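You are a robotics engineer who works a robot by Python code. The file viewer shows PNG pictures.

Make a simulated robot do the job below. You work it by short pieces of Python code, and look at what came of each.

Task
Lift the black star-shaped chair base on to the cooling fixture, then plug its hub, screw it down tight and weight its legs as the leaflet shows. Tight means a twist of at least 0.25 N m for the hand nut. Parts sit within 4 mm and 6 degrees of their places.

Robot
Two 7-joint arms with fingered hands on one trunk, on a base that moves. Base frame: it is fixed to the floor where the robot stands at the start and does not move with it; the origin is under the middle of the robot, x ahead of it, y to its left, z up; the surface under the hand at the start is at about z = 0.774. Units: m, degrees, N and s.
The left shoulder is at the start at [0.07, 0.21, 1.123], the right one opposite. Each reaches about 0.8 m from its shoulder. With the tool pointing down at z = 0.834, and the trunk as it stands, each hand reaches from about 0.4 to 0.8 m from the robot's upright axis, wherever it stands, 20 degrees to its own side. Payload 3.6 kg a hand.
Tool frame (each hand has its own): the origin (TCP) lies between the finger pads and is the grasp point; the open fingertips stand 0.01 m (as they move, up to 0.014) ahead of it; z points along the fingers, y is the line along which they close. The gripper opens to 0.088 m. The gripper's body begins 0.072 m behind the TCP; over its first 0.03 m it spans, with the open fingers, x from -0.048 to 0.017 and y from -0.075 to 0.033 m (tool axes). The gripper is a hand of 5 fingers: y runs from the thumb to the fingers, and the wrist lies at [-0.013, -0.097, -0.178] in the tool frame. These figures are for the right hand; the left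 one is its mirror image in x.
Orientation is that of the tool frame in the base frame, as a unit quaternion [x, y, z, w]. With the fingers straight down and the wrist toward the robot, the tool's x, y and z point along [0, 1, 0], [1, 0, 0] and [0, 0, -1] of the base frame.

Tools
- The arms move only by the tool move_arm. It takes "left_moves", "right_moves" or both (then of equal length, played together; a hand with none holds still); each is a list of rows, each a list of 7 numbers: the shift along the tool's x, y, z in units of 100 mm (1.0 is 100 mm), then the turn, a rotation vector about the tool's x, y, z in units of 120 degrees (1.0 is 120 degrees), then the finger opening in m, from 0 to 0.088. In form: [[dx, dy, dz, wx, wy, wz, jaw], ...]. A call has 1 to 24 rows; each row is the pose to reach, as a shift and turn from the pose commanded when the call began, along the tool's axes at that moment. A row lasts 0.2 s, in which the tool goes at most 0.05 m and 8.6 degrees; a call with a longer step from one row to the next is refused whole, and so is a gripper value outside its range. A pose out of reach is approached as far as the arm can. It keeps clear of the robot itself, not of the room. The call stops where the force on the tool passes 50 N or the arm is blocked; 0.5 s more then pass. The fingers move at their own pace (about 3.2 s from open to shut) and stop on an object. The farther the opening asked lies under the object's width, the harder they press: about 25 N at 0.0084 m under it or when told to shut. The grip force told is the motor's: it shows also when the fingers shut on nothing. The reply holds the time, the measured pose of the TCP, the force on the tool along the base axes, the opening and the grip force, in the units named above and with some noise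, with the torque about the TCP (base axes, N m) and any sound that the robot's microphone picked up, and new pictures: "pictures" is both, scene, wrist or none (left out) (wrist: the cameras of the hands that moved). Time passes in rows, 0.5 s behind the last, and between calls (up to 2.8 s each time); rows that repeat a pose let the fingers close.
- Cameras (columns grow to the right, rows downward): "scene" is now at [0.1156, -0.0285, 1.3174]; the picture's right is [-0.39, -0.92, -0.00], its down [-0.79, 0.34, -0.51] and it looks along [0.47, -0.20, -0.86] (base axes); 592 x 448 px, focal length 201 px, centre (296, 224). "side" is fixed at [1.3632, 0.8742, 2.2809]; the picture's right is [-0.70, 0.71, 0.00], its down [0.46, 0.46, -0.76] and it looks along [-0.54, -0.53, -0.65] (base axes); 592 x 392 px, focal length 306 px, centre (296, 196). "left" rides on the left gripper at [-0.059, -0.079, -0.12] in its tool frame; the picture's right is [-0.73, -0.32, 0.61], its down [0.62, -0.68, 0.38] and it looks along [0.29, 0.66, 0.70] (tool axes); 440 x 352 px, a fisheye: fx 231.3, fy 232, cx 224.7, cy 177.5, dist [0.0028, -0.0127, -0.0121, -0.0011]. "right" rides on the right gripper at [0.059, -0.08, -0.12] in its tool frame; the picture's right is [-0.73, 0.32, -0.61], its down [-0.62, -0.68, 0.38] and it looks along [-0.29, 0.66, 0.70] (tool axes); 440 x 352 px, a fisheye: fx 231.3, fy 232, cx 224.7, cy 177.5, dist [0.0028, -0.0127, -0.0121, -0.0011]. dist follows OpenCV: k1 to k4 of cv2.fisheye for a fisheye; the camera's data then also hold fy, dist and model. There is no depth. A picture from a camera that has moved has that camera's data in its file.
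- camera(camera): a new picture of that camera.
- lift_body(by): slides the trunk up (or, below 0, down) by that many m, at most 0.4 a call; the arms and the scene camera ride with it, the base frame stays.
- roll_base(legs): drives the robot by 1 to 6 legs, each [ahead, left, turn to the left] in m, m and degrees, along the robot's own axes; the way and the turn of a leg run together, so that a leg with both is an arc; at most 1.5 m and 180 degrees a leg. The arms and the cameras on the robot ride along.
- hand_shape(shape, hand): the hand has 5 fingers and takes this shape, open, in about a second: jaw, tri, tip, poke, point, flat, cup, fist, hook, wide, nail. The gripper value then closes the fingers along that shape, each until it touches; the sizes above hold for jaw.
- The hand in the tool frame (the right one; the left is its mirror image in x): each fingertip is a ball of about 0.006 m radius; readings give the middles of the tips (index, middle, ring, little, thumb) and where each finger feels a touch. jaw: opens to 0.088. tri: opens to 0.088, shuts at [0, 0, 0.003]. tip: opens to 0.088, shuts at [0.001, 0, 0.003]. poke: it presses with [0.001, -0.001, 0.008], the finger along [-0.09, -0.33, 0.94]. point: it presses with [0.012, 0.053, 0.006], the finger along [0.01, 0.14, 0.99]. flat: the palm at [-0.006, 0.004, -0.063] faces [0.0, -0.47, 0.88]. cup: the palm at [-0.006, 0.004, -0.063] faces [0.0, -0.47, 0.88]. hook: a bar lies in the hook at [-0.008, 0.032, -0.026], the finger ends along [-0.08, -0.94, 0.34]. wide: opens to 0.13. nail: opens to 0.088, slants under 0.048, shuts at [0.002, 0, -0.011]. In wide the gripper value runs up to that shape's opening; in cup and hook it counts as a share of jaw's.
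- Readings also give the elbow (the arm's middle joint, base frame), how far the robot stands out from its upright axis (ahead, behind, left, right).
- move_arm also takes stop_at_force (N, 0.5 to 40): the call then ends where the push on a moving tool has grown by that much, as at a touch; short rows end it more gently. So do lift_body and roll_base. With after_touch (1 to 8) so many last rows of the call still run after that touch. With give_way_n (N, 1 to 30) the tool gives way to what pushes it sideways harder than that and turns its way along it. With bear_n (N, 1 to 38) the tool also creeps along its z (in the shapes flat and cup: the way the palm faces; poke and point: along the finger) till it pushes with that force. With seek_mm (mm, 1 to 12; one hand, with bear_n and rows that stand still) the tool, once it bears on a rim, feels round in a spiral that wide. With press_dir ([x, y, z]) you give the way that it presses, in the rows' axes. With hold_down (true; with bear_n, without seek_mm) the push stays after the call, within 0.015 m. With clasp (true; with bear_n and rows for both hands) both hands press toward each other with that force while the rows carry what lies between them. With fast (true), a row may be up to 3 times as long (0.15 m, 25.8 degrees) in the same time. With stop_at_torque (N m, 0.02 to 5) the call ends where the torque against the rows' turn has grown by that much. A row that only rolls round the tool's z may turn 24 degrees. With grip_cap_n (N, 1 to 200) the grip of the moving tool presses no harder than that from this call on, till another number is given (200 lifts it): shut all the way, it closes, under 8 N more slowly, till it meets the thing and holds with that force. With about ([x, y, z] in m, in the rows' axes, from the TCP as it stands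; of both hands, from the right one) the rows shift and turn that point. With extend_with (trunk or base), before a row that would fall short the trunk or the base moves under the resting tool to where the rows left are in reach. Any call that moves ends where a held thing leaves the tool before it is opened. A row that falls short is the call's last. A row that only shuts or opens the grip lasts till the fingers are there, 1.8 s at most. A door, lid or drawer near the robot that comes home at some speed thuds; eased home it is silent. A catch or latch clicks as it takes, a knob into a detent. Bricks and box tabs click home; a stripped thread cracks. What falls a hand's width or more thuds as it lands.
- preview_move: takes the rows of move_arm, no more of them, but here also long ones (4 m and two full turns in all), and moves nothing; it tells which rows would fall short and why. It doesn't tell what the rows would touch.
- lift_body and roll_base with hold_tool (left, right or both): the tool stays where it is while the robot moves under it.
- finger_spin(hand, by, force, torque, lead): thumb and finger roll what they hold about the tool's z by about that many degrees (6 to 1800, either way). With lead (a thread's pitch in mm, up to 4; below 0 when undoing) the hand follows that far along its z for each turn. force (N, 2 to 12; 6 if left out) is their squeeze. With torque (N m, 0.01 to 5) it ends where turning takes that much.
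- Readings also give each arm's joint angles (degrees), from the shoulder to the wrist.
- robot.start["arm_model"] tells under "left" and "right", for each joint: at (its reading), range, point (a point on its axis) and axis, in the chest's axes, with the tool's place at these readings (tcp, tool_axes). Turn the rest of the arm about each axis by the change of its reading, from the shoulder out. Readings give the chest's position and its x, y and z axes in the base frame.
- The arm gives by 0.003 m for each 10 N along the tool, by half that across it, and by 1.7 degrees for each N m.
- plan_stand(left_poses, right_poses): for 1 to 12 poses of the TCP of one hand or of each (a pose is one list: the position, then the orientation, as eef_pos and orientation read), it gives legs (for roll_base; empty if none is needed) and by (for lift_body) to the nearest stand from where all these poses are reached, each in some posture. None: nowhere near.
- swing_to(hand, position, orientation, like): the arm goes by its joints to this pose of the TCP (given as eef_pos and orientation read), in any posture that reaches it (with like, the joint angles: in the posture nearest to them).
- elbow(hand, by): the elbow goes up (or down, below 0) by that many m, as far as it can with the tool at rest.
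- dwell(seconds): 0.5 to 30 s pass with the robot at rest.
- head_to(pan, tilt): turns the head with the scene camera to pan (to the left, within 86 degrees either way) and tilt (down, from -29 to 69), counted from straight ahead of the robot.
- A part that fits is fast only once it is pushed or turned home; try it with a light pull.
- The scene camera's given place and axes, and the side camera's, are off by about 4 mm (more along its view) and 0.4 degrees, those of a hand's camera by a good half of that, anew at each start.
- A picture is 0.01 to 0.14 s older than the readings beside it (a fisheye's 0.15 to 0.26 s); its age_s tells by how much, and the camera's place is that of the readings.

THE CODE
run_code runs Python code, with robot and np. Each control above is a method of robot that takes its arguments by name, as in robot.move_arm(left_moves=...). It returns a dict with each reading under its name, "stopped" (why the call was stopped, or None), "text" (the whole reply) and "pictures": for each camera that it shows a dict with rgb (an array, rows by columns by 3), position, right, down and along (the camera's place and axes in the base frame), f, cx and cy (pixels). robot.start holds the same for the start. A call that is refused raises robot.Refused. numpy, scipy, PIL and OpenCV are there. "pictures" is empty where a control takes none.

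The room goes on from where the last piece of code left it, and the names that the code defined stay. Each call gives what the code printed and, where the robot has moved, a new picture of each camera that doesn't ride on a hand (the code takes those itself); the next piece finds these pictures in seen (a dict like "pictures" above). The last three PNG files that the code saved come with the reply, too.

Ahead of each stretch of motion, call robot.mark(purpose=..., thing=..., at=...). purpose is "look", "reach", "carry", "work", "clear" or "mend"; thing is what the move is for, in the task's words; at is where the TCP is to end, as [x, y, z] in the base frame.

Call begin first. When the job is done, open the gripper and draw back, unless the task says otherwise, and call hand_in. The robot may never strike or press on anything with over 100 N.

Request:
begin()

```text
The code runs in /workdir/runs/start0.
clock: 0.0
left_eef_pos: [0.4806, -0.0029, 1.0724]
left_orientation: [0.707, 0.707, -0.001, -0.001]
left_contact_force: [0.9, 0.6, 1.3]
left_wrist_torque: [0.0, 0.01, -0.02]
left_opening: 0.0877
left_grip_force: 0.0
left_shape: jaw
left_fingertips: [[-0.0051, 0.049, 0.0019], [0.0086, 0.0502, 0.0025], [0.0233, 0.0503, 0.0006], [0.0357, 0.048, -0.0159], [0.0002, -0.0501, -0.0003]]
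left_joint angles: [121.3, 21.8, -99.6, 109.9, 80.9, -80.9, 89.4]
left_elbow: [0.3285, 0.2945, 1.274]
right_eef_pos: [0.4051, -0.3991, 1.0922]
right_orientation: [0.708, 0.707, 0.0, -0.001]
right_contact_force: [-0.3, 0.2, 0.0]
right_wrist_torque: [0.02, 0.0, -0.01]
right_opening: 0.0877
right_grip_force: 0.0
right_shape: jaw
right_fingertips: [[0.0051, 0.0489, 0.002], [-0.0086, 0.0499, 0.0029], [-0.0229, 0.0495, 0.0001], [-0.0356, 0.0478, -0.0162], [-0.0004, -0.0497, 0.0008]]
right_joint angles: [33.2, 114.9, -17.7, 121.5, 102.1, -59.4, 25.1]
right_elbow: [0.0269, -0.4891, 1.2406]
trunk travel left (down, up): [-0.659, 0.281]
robot x, y, heading: [0.001, 0.0019, 0.0]
stands out: [0.544, 0.267, 0.355, 0.568]
chest position: [0.004, -0.0013, 1.1234]
chest axes: [[1.0, 0.0, -0.002], [0.0, 1.0, 0.0013], [0.002, -0.0013, 1.0]]
head pan, tilt: [-23.1, 58.9]
at 0 s; pictures: scene, side
```

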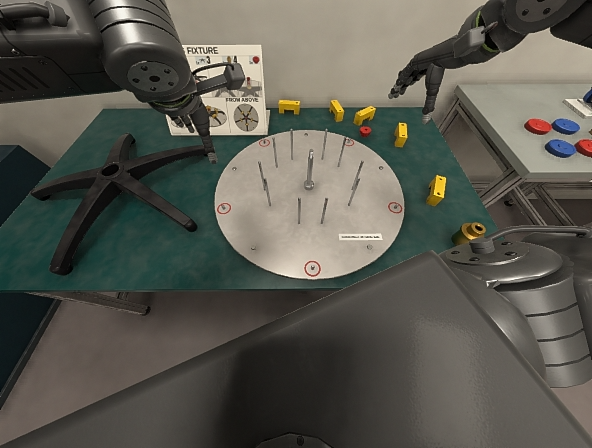

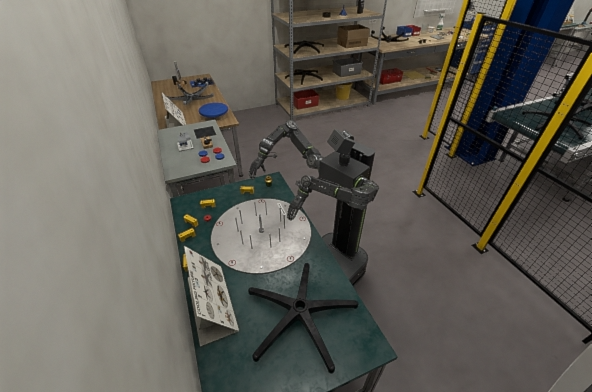

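```python
from PIL import Image
import os, json
print(robot.start.keys())
print(robot.start['arm_model'])
def save(p,name,scale=2,crop=None):
    im=Image.fromarray(p['rgb'])
    if crop: im=im.crop(crop)
    im=im.resize((int(im.width*scale),int(im.height*scale)),Image.LANCZOS)
    im.save(name)
P={}
for c in ['scene','side','left','right']:
    r=robot.camera(camera=c)
    P[c]=r['pictures'][c]
    print(c,{k:v for k,v in P[c].items() if k!='rgb'})
save(P['scene'],'scene.png',2.5)
save(P['left'],'left.png',2.5)
save(P['right'],'right.png',2.5)
print(os.getcwd())
```

```text
dict_keys(['stopped', 'text', 'clock', 'left_eef_pos', 'left_orientation', 'left_contact_force', 'left_wrist_torque', 'left_opening', 'left_grip_force', 'left_shape', 'left_fingertips', 'left_joint angles', 'left_elbow', 'right_eef_pos', 'right_orientation', 'right_contact_force', 'right_wrist_torque', 'right_opening', 'right_grip_force', 'right_shape', 'right_fingertips', 'right_joint angles', 'right_elbow', 'trunk travel left (down, up)', 'robot x, y, heading', 'stands out', 'chest position', 'chest axes', 'head pan, tilt', 'pictures', 'arm_model'])
{'left': {'at': [121.3, 21.76, -99.63, 109.93, 80.86, -80.86, 89.4], 'range': [[-66.0, 170.0], [-23.0, 147.0], [-147.0, 147.0], [2.0, 144.0], [-164.0, 164.0], [-81.0, 81.0], [-172.0, 172.0]], 'point': [[0.0678, 0.1438, 0.0001], [0.0678, 0.2118, 0.0], [0.1407, 0.246, 0.0445], [0.3225, 0.2991, 0.1498], [0.3579, 0.2081, 0.1524], [0.3788, 0.0126, 0.1289], [0.412, 0.0126, 0.0851]], 'axis': [[0.0, -1.0, 0.0013], [-0.5213, 0.0011, 0.8534], [-0.7926, -0.3714, -0.4836], [0.461, 0.1542, -0.8739], [-0.1051, 0.9874, 0.1187], [-0.7967, -0.0121, -0.6042], [-0.6042, 0.0008, 0.7968]], 'slides': [False, False, False, False, False, False, False], 'tcp': [0.4762, -0.0002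, -0.0486], 'tool_axes': [[-0.0008, 1.0, -0.0016], [1.0, 0.0008, 0.003], [0.0031, -0.0016, -1.0]]}, 'right': {'at': [33.2, 114.88, -17.68, 121.55, 102.12, -59.44, 25.1], 'range': [[-66.0, 170.0], [-23.0, 147.0], [-147.0, 147.0], [2.0, 144.0], [-164.0, 164.0], [-81.0, 81.0], [-172.0, 172.0]], 'point': [[0.0678, -0.1409, 0.0005], [0.0678, -0.2088, 0.0006], [0.0465, -0.2923, 0.033], [0.0245, -0.4907, 0.1173], [0.1197, -0.481, 0.1366], [0.3035, -0.4086, 0.1496], [0.3367, -0.4086, 0.1057]], 'axis': [[0.0, -1.0, 0.0013], [-0.8357, -0.0007, -0.5492], [-0.231, -0.9068, 0.3527], [-0.221, 0.402, 0.8886], [0.9284, 0.3659, 0.0654], [0.3386, -0.9051, 0.2573], [0.604, -0.0006, -0.797]], 'slides': [False, False, False, False, False, False, False], 'tcp': [0.4009, -0.3961, -0.028], 'tool_axes': [[-0.0006, 1.0, -0.0013], [1.0, 0.0006, 0.0028], [0.0028, -0.0013, -1.0]]}}
scene {'position': array([ 0.1156, -0.0285,  1.3174]), 'right': array([-3.918e-01, -9.200e-01, -4.000e-04]), 'down': array([-0.7891,  0.3363, -0.514 ]), 'along': array([ 0.4731, -0.2011, -0.8578]), 'f': 201.1, 'cx': 296.0, 'cy': 224.0, 'age_s': 0.107}
side {'position': array([1.3632, 0.8742, 2.2809]), 'right': array([-0.7029,  0.7113,  0.    ]), 'down': array([ 0.4649,  0.4594, -0.7568]), 'along': array([-0.5384, -0.5319, -0.6536]), 'f': 306.2, 'cx': 296.0, 'cy': 196.0, 'age_s': 0.123}
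left {'position': array([ 0.3996, -0.0609,  1.1916]), 'right': array([-0.324 , -0.7255, -0.6072]), 'down': array([-0.6821,  0.6238, -0.3814]), 'along': array([ 0.6555,  0.2906, -0.697 ]), 'f': 231.3, 'cx': 224.7, 'cy': 177.5, 'fy': 232.0, 'dist': array([ 0.0028, -0.0127, -0.0121, -0.0011]), 'model': 'fisheye', 'age_s': 0.213}
right {'position': array([ 0.3253, -0.3383,  1.2113]), 'right': array([ 0.324 , -0.7259,  0.6066]), 'down': array([-0.6805, -0.6243, -0.3835]), 'along': array([ 0.6571, -0.2885, -0.6963]), 'f': 231.3, 'cx': 224.7, 'cy': 177.5, 'fy': 232.0, 'dist': array([ 0.0028, -0.0127, -0.0121, -0.0011]), 'model': 'fisheye', 'age_s': 0.196}
/workdir/runs/start0
at 0 s; pictures: scene.png, left.png, right.png
```

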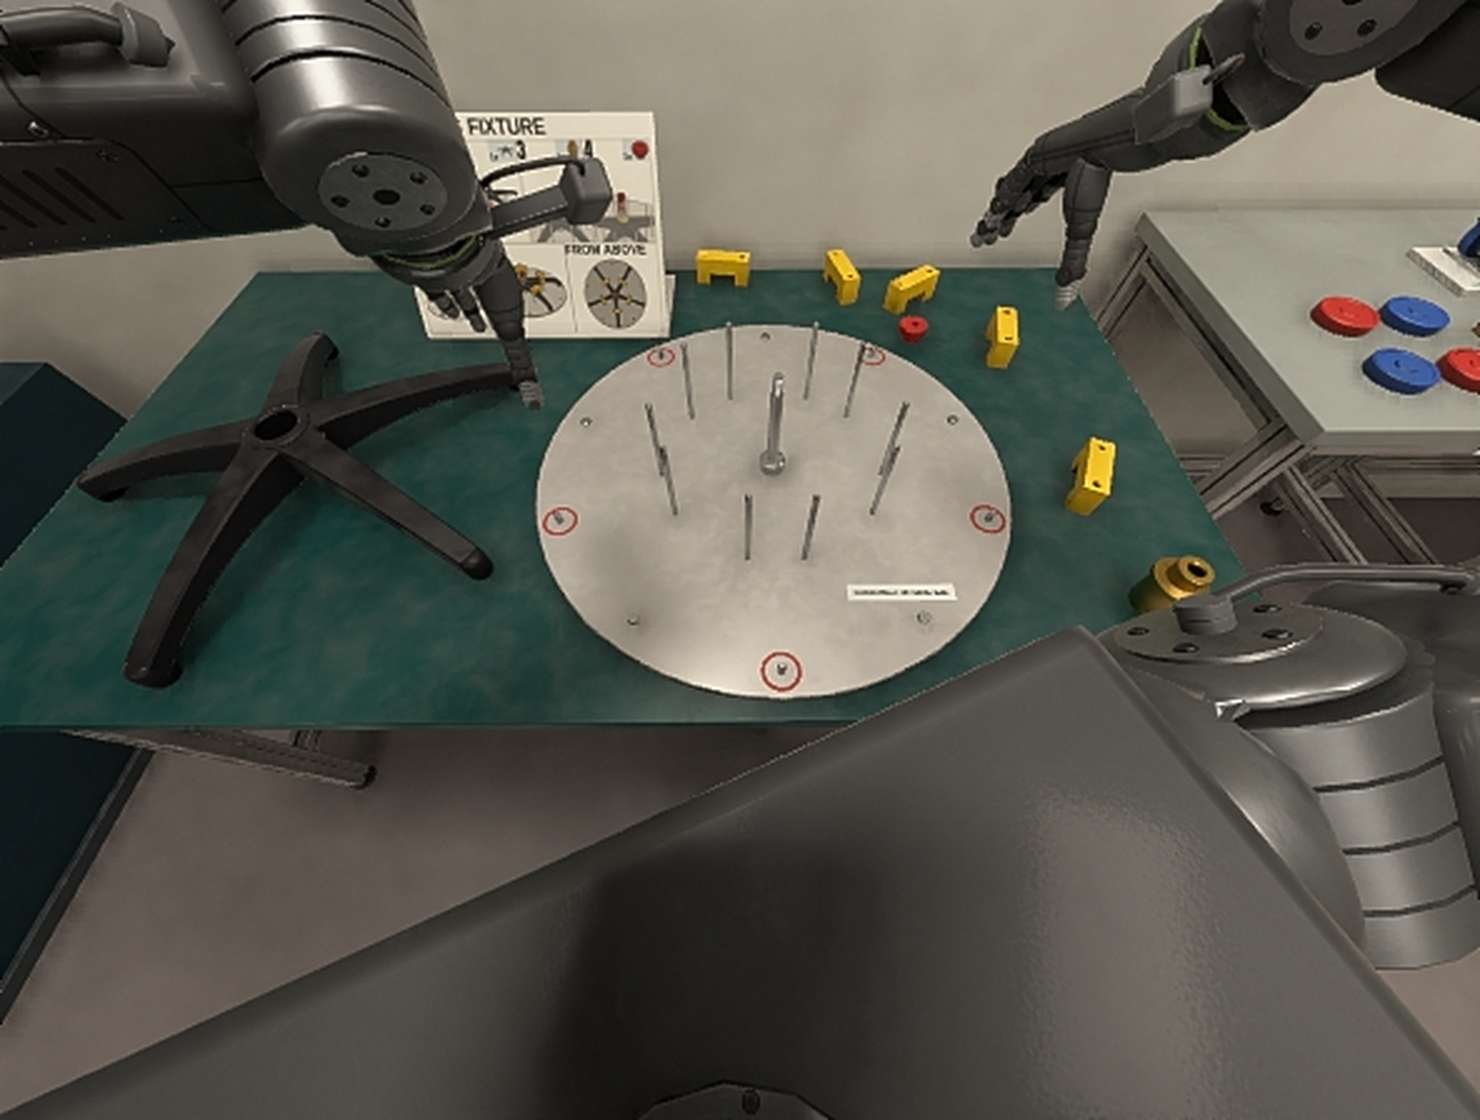

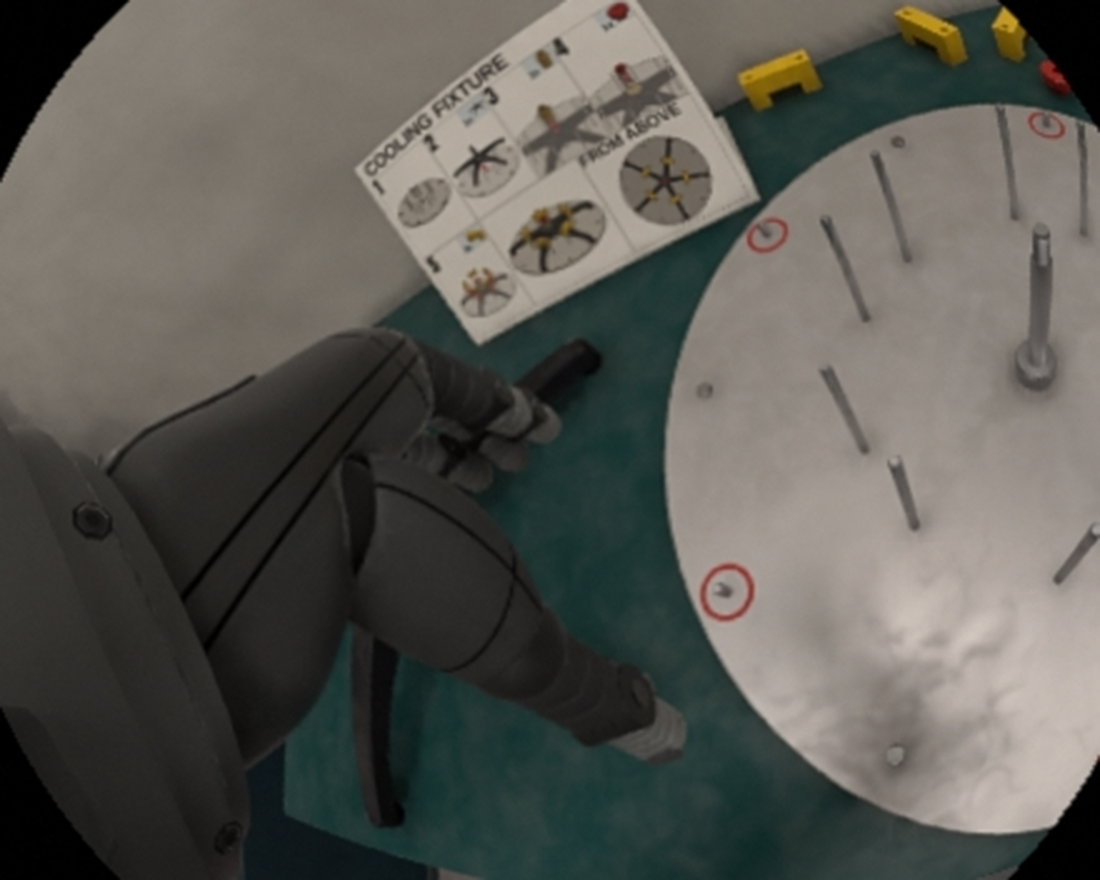

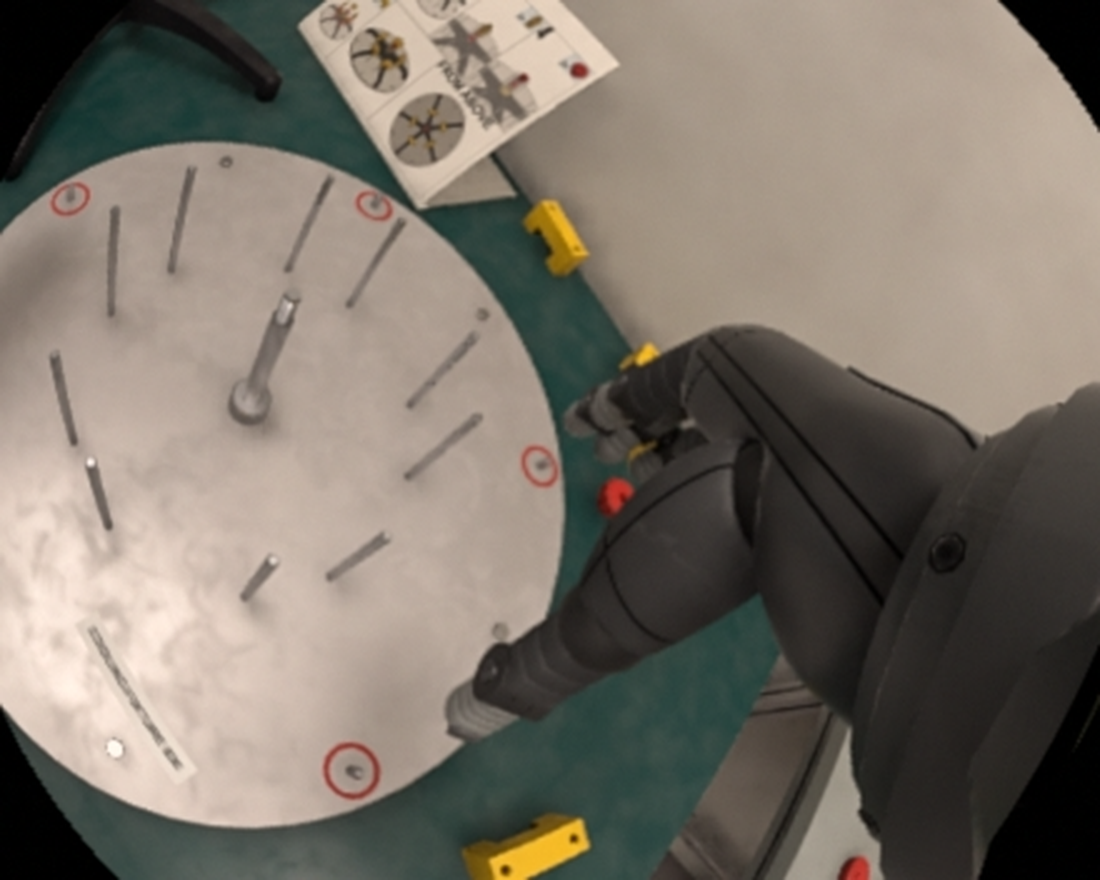

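```python
import cv2
from scipy.spatial.transform import Rotation as R
from scipy.optimize import least_squares
def snap(c,n=8):
    ps=[robot.camera(camera=c)['pictures'][c] for i in range(n)]
    p=dict(ps[-1]); 
    p['rgb']=np.clip(np.mean([q['rgb'].astype(float) for q in ps],0)+0.5,0,255).astype(np.uint8)
    for k in ['position','right','down','along']:
        p[k]=np.mean([q[k] for q in ps],0)
    return p
def proj(p,X):
    X=np.atleast_2d(np.array(X,float)); d=X-p['position']
    x=d@p['right']; y=d@p['down']; z=d@p['along']
    if p.get('model')=='fisheye':
        r=np.hypot(x,y); th=np.arctan2(r,z); k=p['dist']
        td=th*(1+k[0]*th**2+k[1]*th**4+k[2]*th**6+k[3]*th**8)
        s=td/np.maximum(r,1e-9)
        return np.stack([p['cx']+p['f']*x*s,p['cy']+p['fy']*y*s],-1)
    return np.stack([p['cx']+p['f']*x/z,p['cy']+p['f']*y/z],-1)
def ray(p,u,v):
    if p.get('model')=='fisheye':
        x=(u-p['cx'])/p['f']; y=(v-p['cy'])/p['fy']; td=np.hypot(x,y); k=p['dist']; th=td
        for i in range(20):
            f=th*(1+k[0]*th**2+k[1]*th**4+k[2]*th**6+k[3]*th**8)-td
            th-=f/(1+3*k[0]*th**2+5*k[1]*th**4+7*k[2]*th**6+9*k[3]*th**8)
        s=np.sin(th)/max(td,1e-9); d=np.array([x*s,y*s,np.cos(th)])
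    else:
        d=np.array([(u-p['cx'])/p['f'],(v-p['cy'])/p['f'],1])
    w=d[0]*p['right']+d[1]*p['down']+d[2]*p['along']
    return w/np.linalg.norm(w)
def onz(p,u,v,z):
    w=ray(p,u,v); return p['position']+w*(z-p['position'][2])/w[2]
def tri(obs):
    A=np.zeros((3,3)); b=np.zeros(3)
    for p,u,v in obs:
        w=ray(p,u,v); M=np.eye(3)-np.outer(w,w); A+=M; b+=M@p['position']
    X=np.linalg.solve(A,b)
    return X,[np.round(proj(p,X)[0]-[u,v],2) for p,u,v in obs]
P0={c:snap(c,12) for c in ['scene','side','left','right']}
print(robot.camera(camera='scene')['text'])
save(P0['left'],'a.png',7,(135,0,315,145))
save(P0['right'],'b.png',8,(110,0,260,95))
save(P0['side'],'c.png',5,(160,160,410,392))
```

```text
taken
at 0 s; pictures: a.png, b.png, c.png
```

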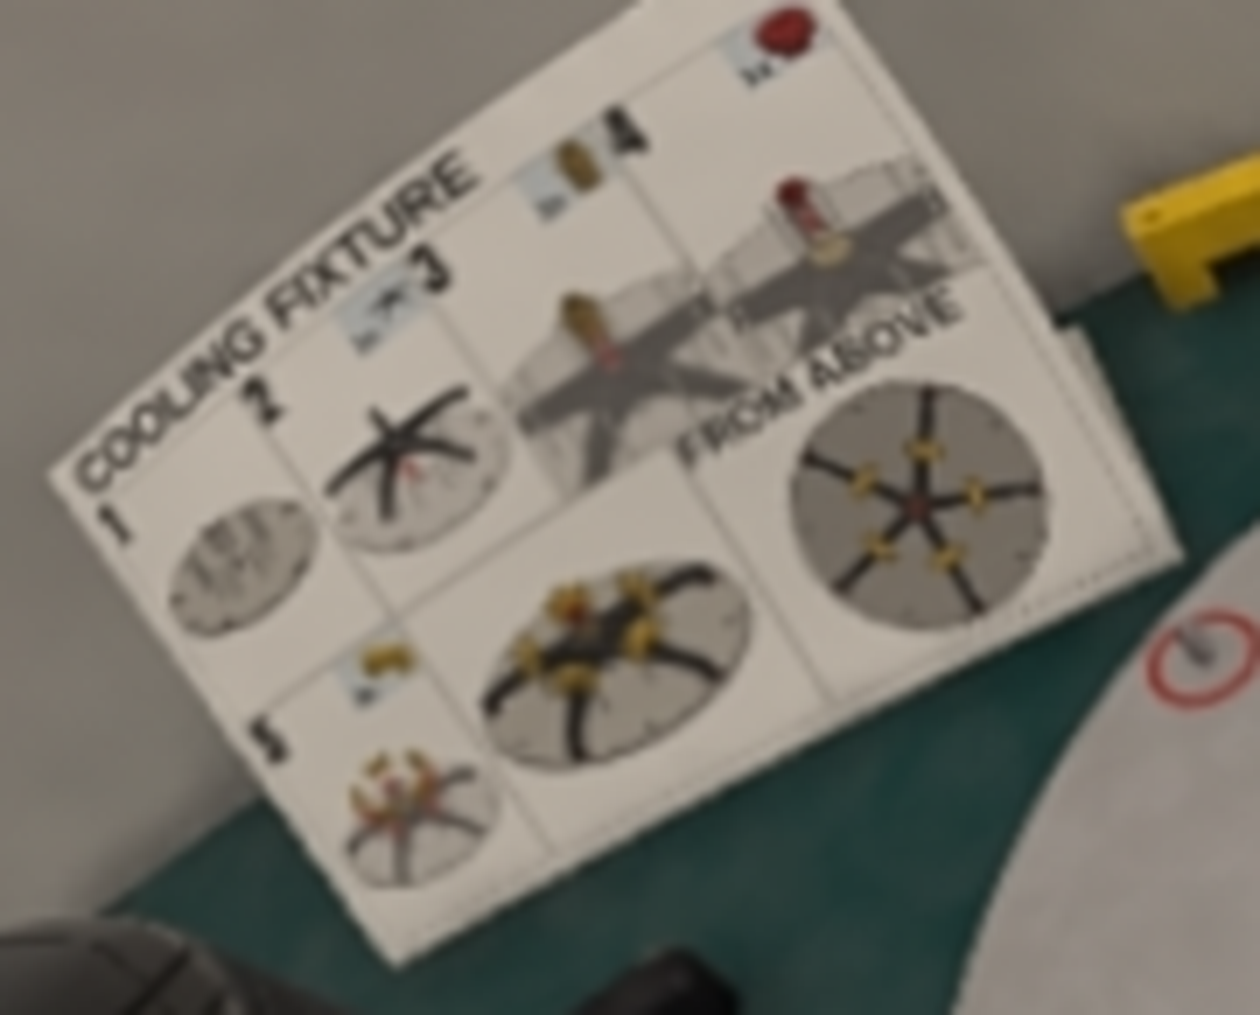

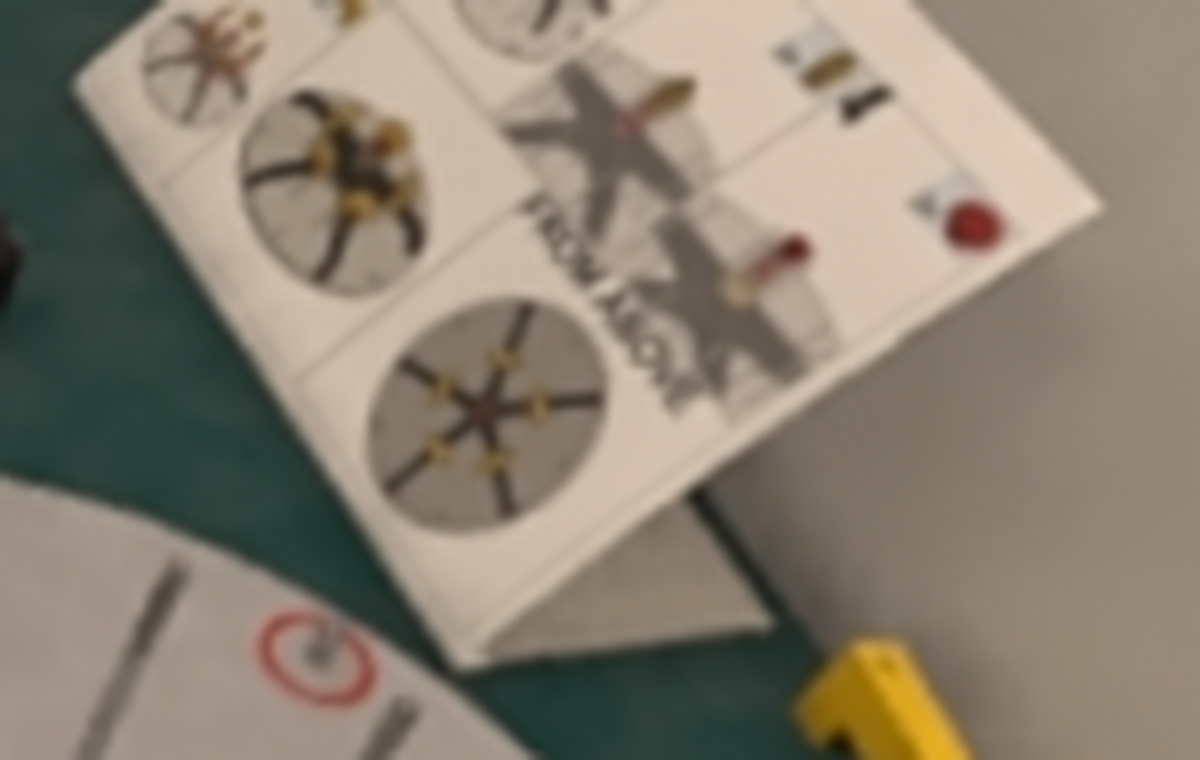

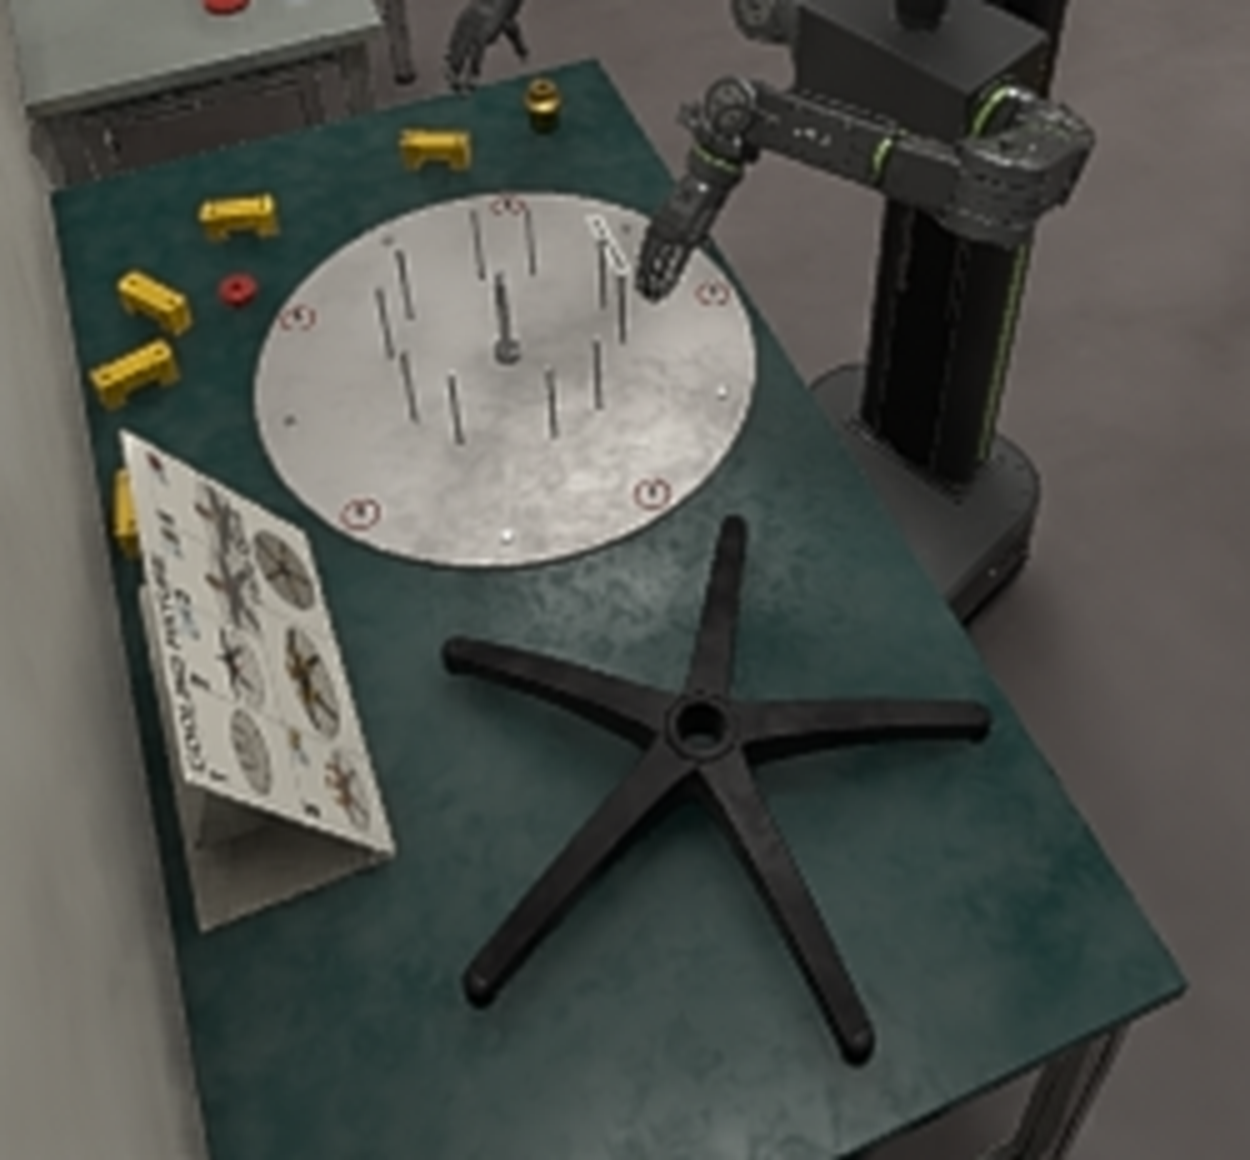

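```python
from PIL import ImageDraw
def view(p,name,crop=None,scale=3,pts=None,lines=None,step=20,gain=1.0,gamma=1.0,grid=True):
    a=p['rgb'].astype(float)
    a=np.clip(255*(np.clip(a*gain,0,255)/255)**gamma,0,255).astype(np.uint8)
    im=Image.fromarray(a)
    if crop is None: crop=(0,0,im.width,im.height)
    crop=tuple(int(c) for c in crop)
    im=im.crop(crop); im=im.resize((int(im.width*scale),int(im.height*scale)),Image.BICUBIC)
    d=ImageDraw.Draw(im)
    T=lambda u,v:((u+0.5-crop[0])*scale,(v+0.5-crop[1])*scale)
    if grid:
      for u in range((crop[0]//step+1)*step,crop[2],step):
        x,_=T(u,0); d.line([(x,0),(x,8)],fill=(0,255,255)); d.text((x+2,8),str(u),fill=(0,255,255))
      for v in range((crop[1]//step+1)*step,crop[3],step):
        _,y=T(0,v); d.line([(0,y),(8,y)],fill=(0,255,255)); d.text((10,y-5),str(v),fill=(0,255,255))
    if pts is not None:
        for u,v in proj(p,pts):
            x,y=T(u,v); d.ellipse([x-2,y-2,x+2,y+2],fill=(255,0,255))
    if lines is not None:
        for L in lines:
            q=[T(u,v) for u,v in proj(p,L)]; d.line(q,fill=(0,255,0),width=1)
    if name: im.save(name)
    return im
view(P0['scene'],'a.png',(200,90,500,290),5)
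view(P0['left'],'b.png',(250,0,440,340),4)
view(P0['right'],'c.png',(0,45,280,352),4)
```

```text
at 0 s; pictures: a.png, b.png, c.png
```

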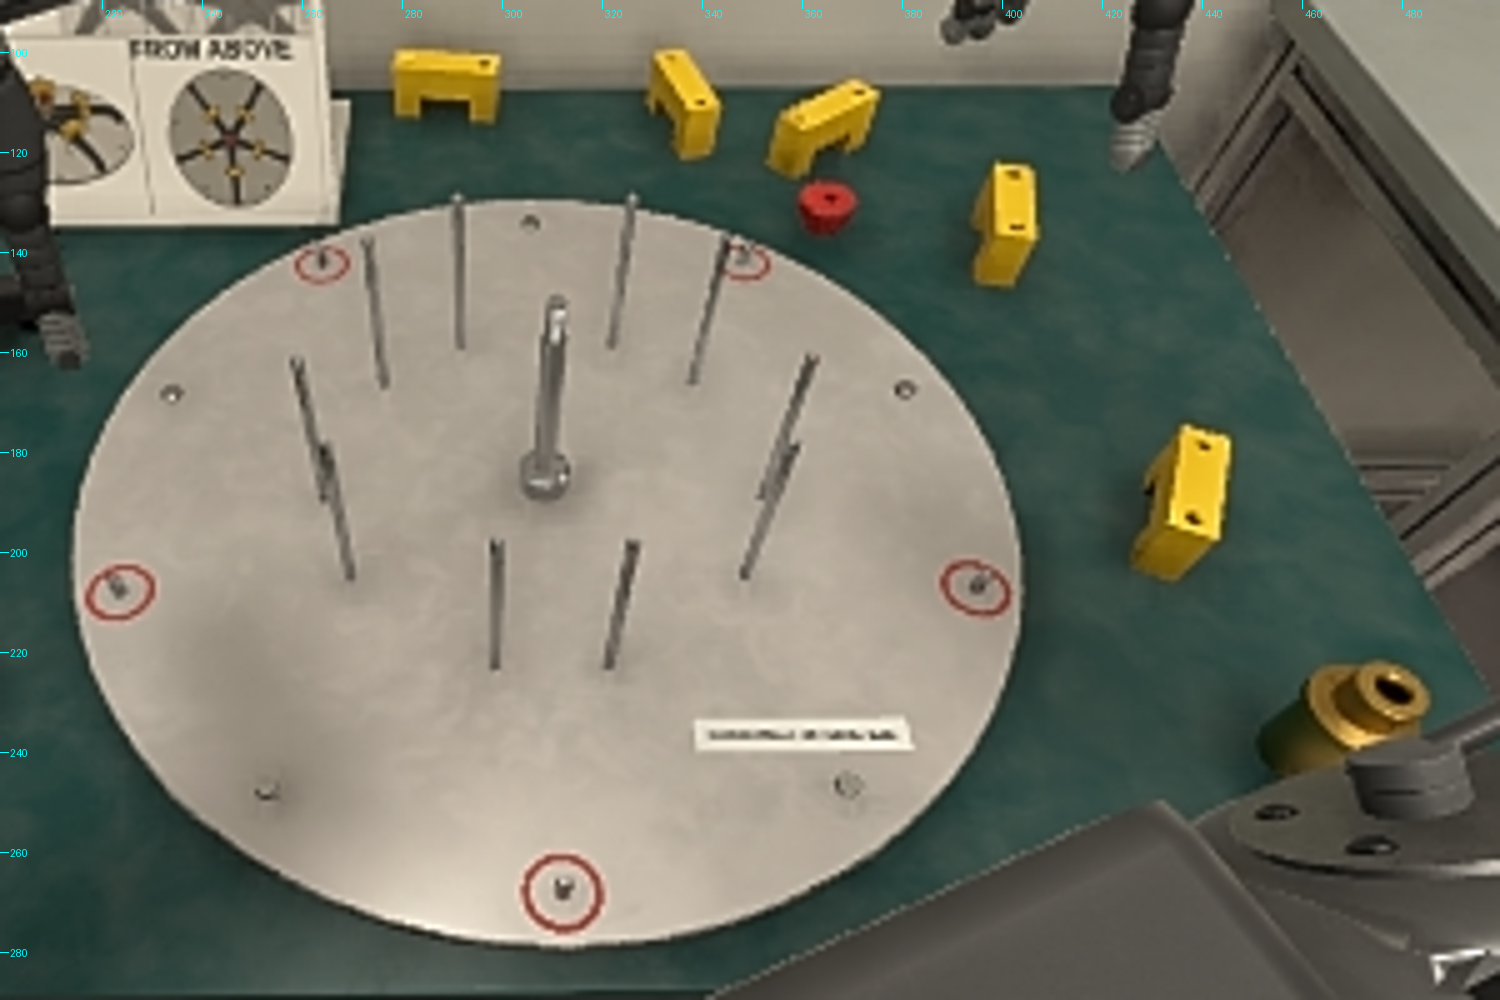

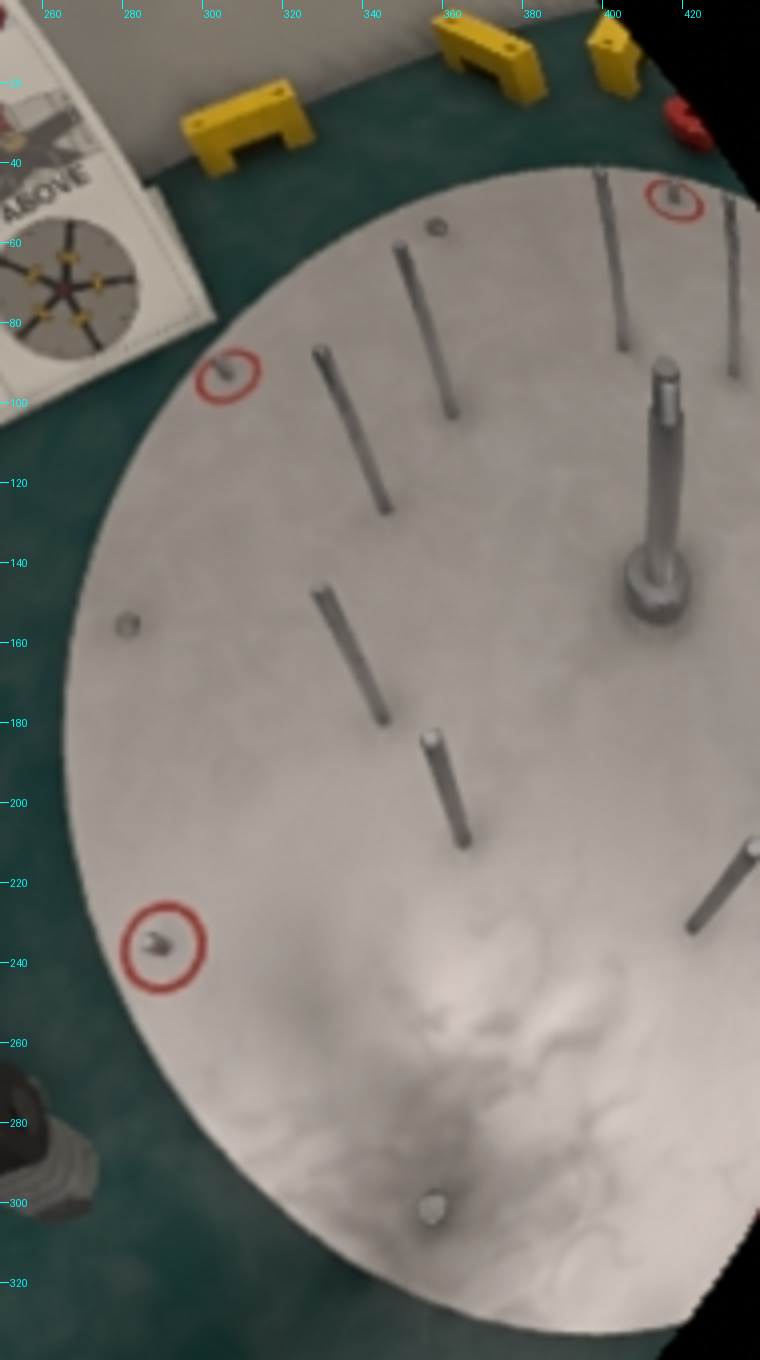

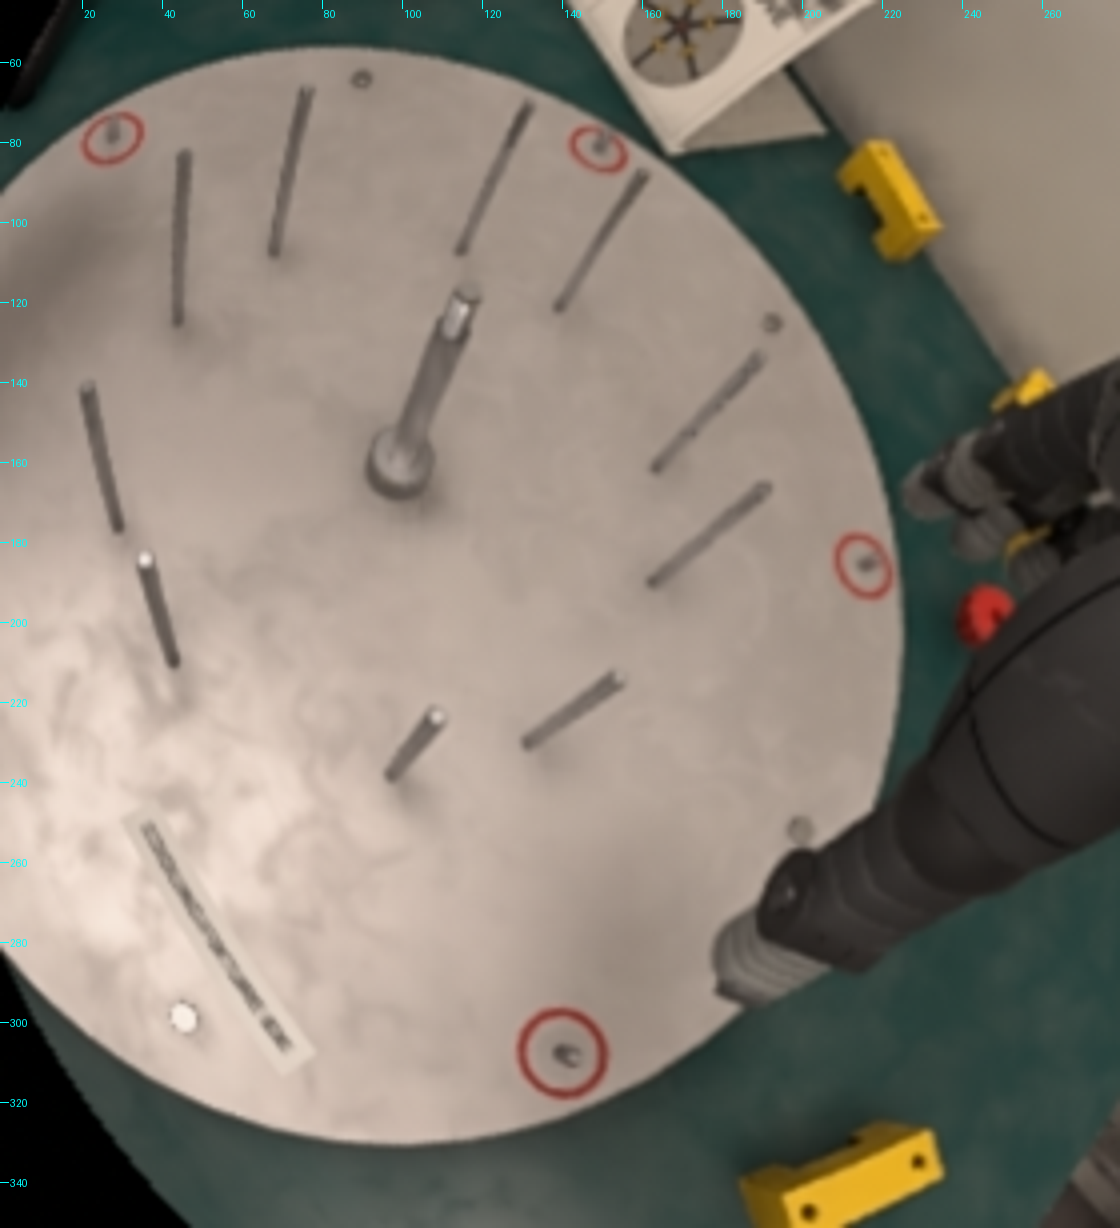

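```python
def cv(xy,s,o): return (xy[0]/s+o[0]-0.5, xy[1]/s+o[1]-0.5)
obs=[]
def add(cam,s,o,d):
    for k,xy in d.items(): obs.append((cam,k,cv(xy,s,o)))
add('scene',5,(200,90),{('r',0):(562,893),('r',1):(976,588),('r',2):(744,262),('r',3):(322,264),('r',4):(120,592),
('b',0,-1):(495,667),('b',0,1):(609,667),('b',1,-1):(744,577),('b',1,1):(762,497),('b',2,-1):(692,382),('b',2,1):(612,346),('b',3,-1):(460,347),('b',3,1):(384,386),('b',4,-1):(325,499),('b',4,1):(350,578),
('t',0,-1):(497,542),('t',0,1):(633,542),('t',1,-1):(793,444),('t',1,1):(812,357),('t',2,-1):(727,238),('t',2,1):(632,197),('t',3,-1):(457,197),('t',3,1):(367,240),('t',4,-1):(295,359),('t',4,1):(323,444),('p',):(556,301)})
add('left',4,(250,0),{('r',2):(674,200),('r',3):(228,376),('r',4):(163,948),
('b',2,-1):(734,375),('b',2,1):(624,348),('b',3,-1):(452,416),('b',3,1):(386,511),('b',4,-1):(384,721),('b',4,1):(464,844),('b',0,-1):(692,930),
('t',2,-1):(729,200),('t',2,1):(600,172),('t',3,-1):(400,246),('t',3,1):(320,350),('t',4,-1):(320,590),('t',4,1):(431,738),('t',0,-1):(754,847),('p',):(666,365)})
add('right',4,(0,45),{('r',4):(112,138),('r',3):(598,149),('r',2):(863,566),('r',1):(562,1053),
('b',4,1):(178,323),('b',4,-1):(273,254),('b',3,1):(460,252),('b',3,-1):(559,309),('b',2,1):(655,469),('b',2,-1):(651,584),('b',1,1):(526,745),('b',1,-1):(390,777),('b',0,1):(174,664),('b',0,-1):(119,529),
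('t',4,1):(185,152),('t',4,-1):(308,90),('t',3,1):(529,104),('t',3,-1):(644,173),('t',2,1):(761,355),('t',2,-1):(768,486),('t',1,1):(619,679),('t',1,-1):(437,716),('t',0,1):(145,559),('t',0,-1):(87,385),('p',):(468,292)})
add('side',5,(160,160),{('r',0):(713,293),('r',1):(507,205),('r',2):(297,318),('r',3):(360,514),('r',4):(652,493)})
def fpt(F,k):
    cx,cy,z0,a0,Rp,r,s,h,hp=F
    if k[0]=='p': return np.array([cx,cy,z0+hp])
    a=a0+k[1]*2*np.pi/5; e=np.array([np.cos(a),np.sin(a),0]); t=np.array([-np.sin(a),np.cos(a),0]); c=np.array([cx,cy,z0])
    if k[0]=='r': return c+Rp*e
    return c+r*e+k[2]*s*t+(np.array([0,0,h]) if k[0]=='t' else 0)
def pert(p,d):
    q=dict(p); Rm=R.from_rotvec(d[3:6]); q['position']=p['position']+d[:3]
    for k in ['right','down','along']: q[k]=Rm.apply(p[k])
    return q
cams=['scene','side','left','right']
sig={'scene':(0.004,0.4),'side':(0.004,0.4),'left':(0.0022,0.25),'right':(0.0022,0.25)}
def res(x):
    F=x[:9]; out=[]
    C={c:pert(P0[c],x[9+6*i:15+6*i]) for i,c in enumerate(cams)}
    for c,k,uv in obs: out+=list((proj(C[c],fpt(F,k))[0]-uv)/(0.25 if k[0]=='r' else 0.45))
    for i,c in enumerate(cams):
        d=x[9+6*i:15+6*i]; out+=list(d[:3]/sig[c][0])+list(d[3:]/np.radians(sig[c][1]))
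    return np.array(out)
x0=np.r_[0.5,-0.25,0.78,np.radians(157),0.28,0.13,0.035,0.1,0.15,np.zeros(24)]
s=least_squares(res,x0,x_scale=0.01)
F=s.x[:9]; print(F.round(4),np.degrees(F[3]),s.cost,len(s.fun))
cov=np.linalg.inv(s.jac.T@s.jac); print(np.sqrt(np.diag(cov))[:9].round(4))
for i,c in enumerate(cams): d=s.x[9+6*i:15+6*i]; print(c,(d[:3]*1000).round(1),np.degrees(d[3:]).round(2))
C0={c:pert(P0[c],s.x[9+6*i:15+6*i]) for i,c in enumerate(cams)}
view(C0['scene'],'a.png',(20,120,230,290),6,gamma=0.6)
view(C0['side'],'b.png',(240,255,370,380),9,gamma=0.6)
view(C0['left'],'c.png',(100,120,280,352),5,gamma=0.6)
```

```text
[ 0.5389 -0.2542  0.7716  2.7468  0.2984  0.1502  0.0361  0.1267  0.158 ] 157.38029575591693 32.004993733943614 172
[0.0016 0.0016 0.0023 0.0025 0.001  0.0006 0.0002 0.0007 0.001 ]
scene [-1.9 -1.   0.5] [0.19 0.18 0.18]
side [-0.8  0.1 -1.2] [ 0.31 -0.14 -0.24]
left [ 4.4  0.3 -2.7] [0.05 0.13 0.19]
right [-3.6 -0.1  2.9] [-0.02  0.   -0.03]
at 0 s; pictures: a.png, b.png, c.png
```

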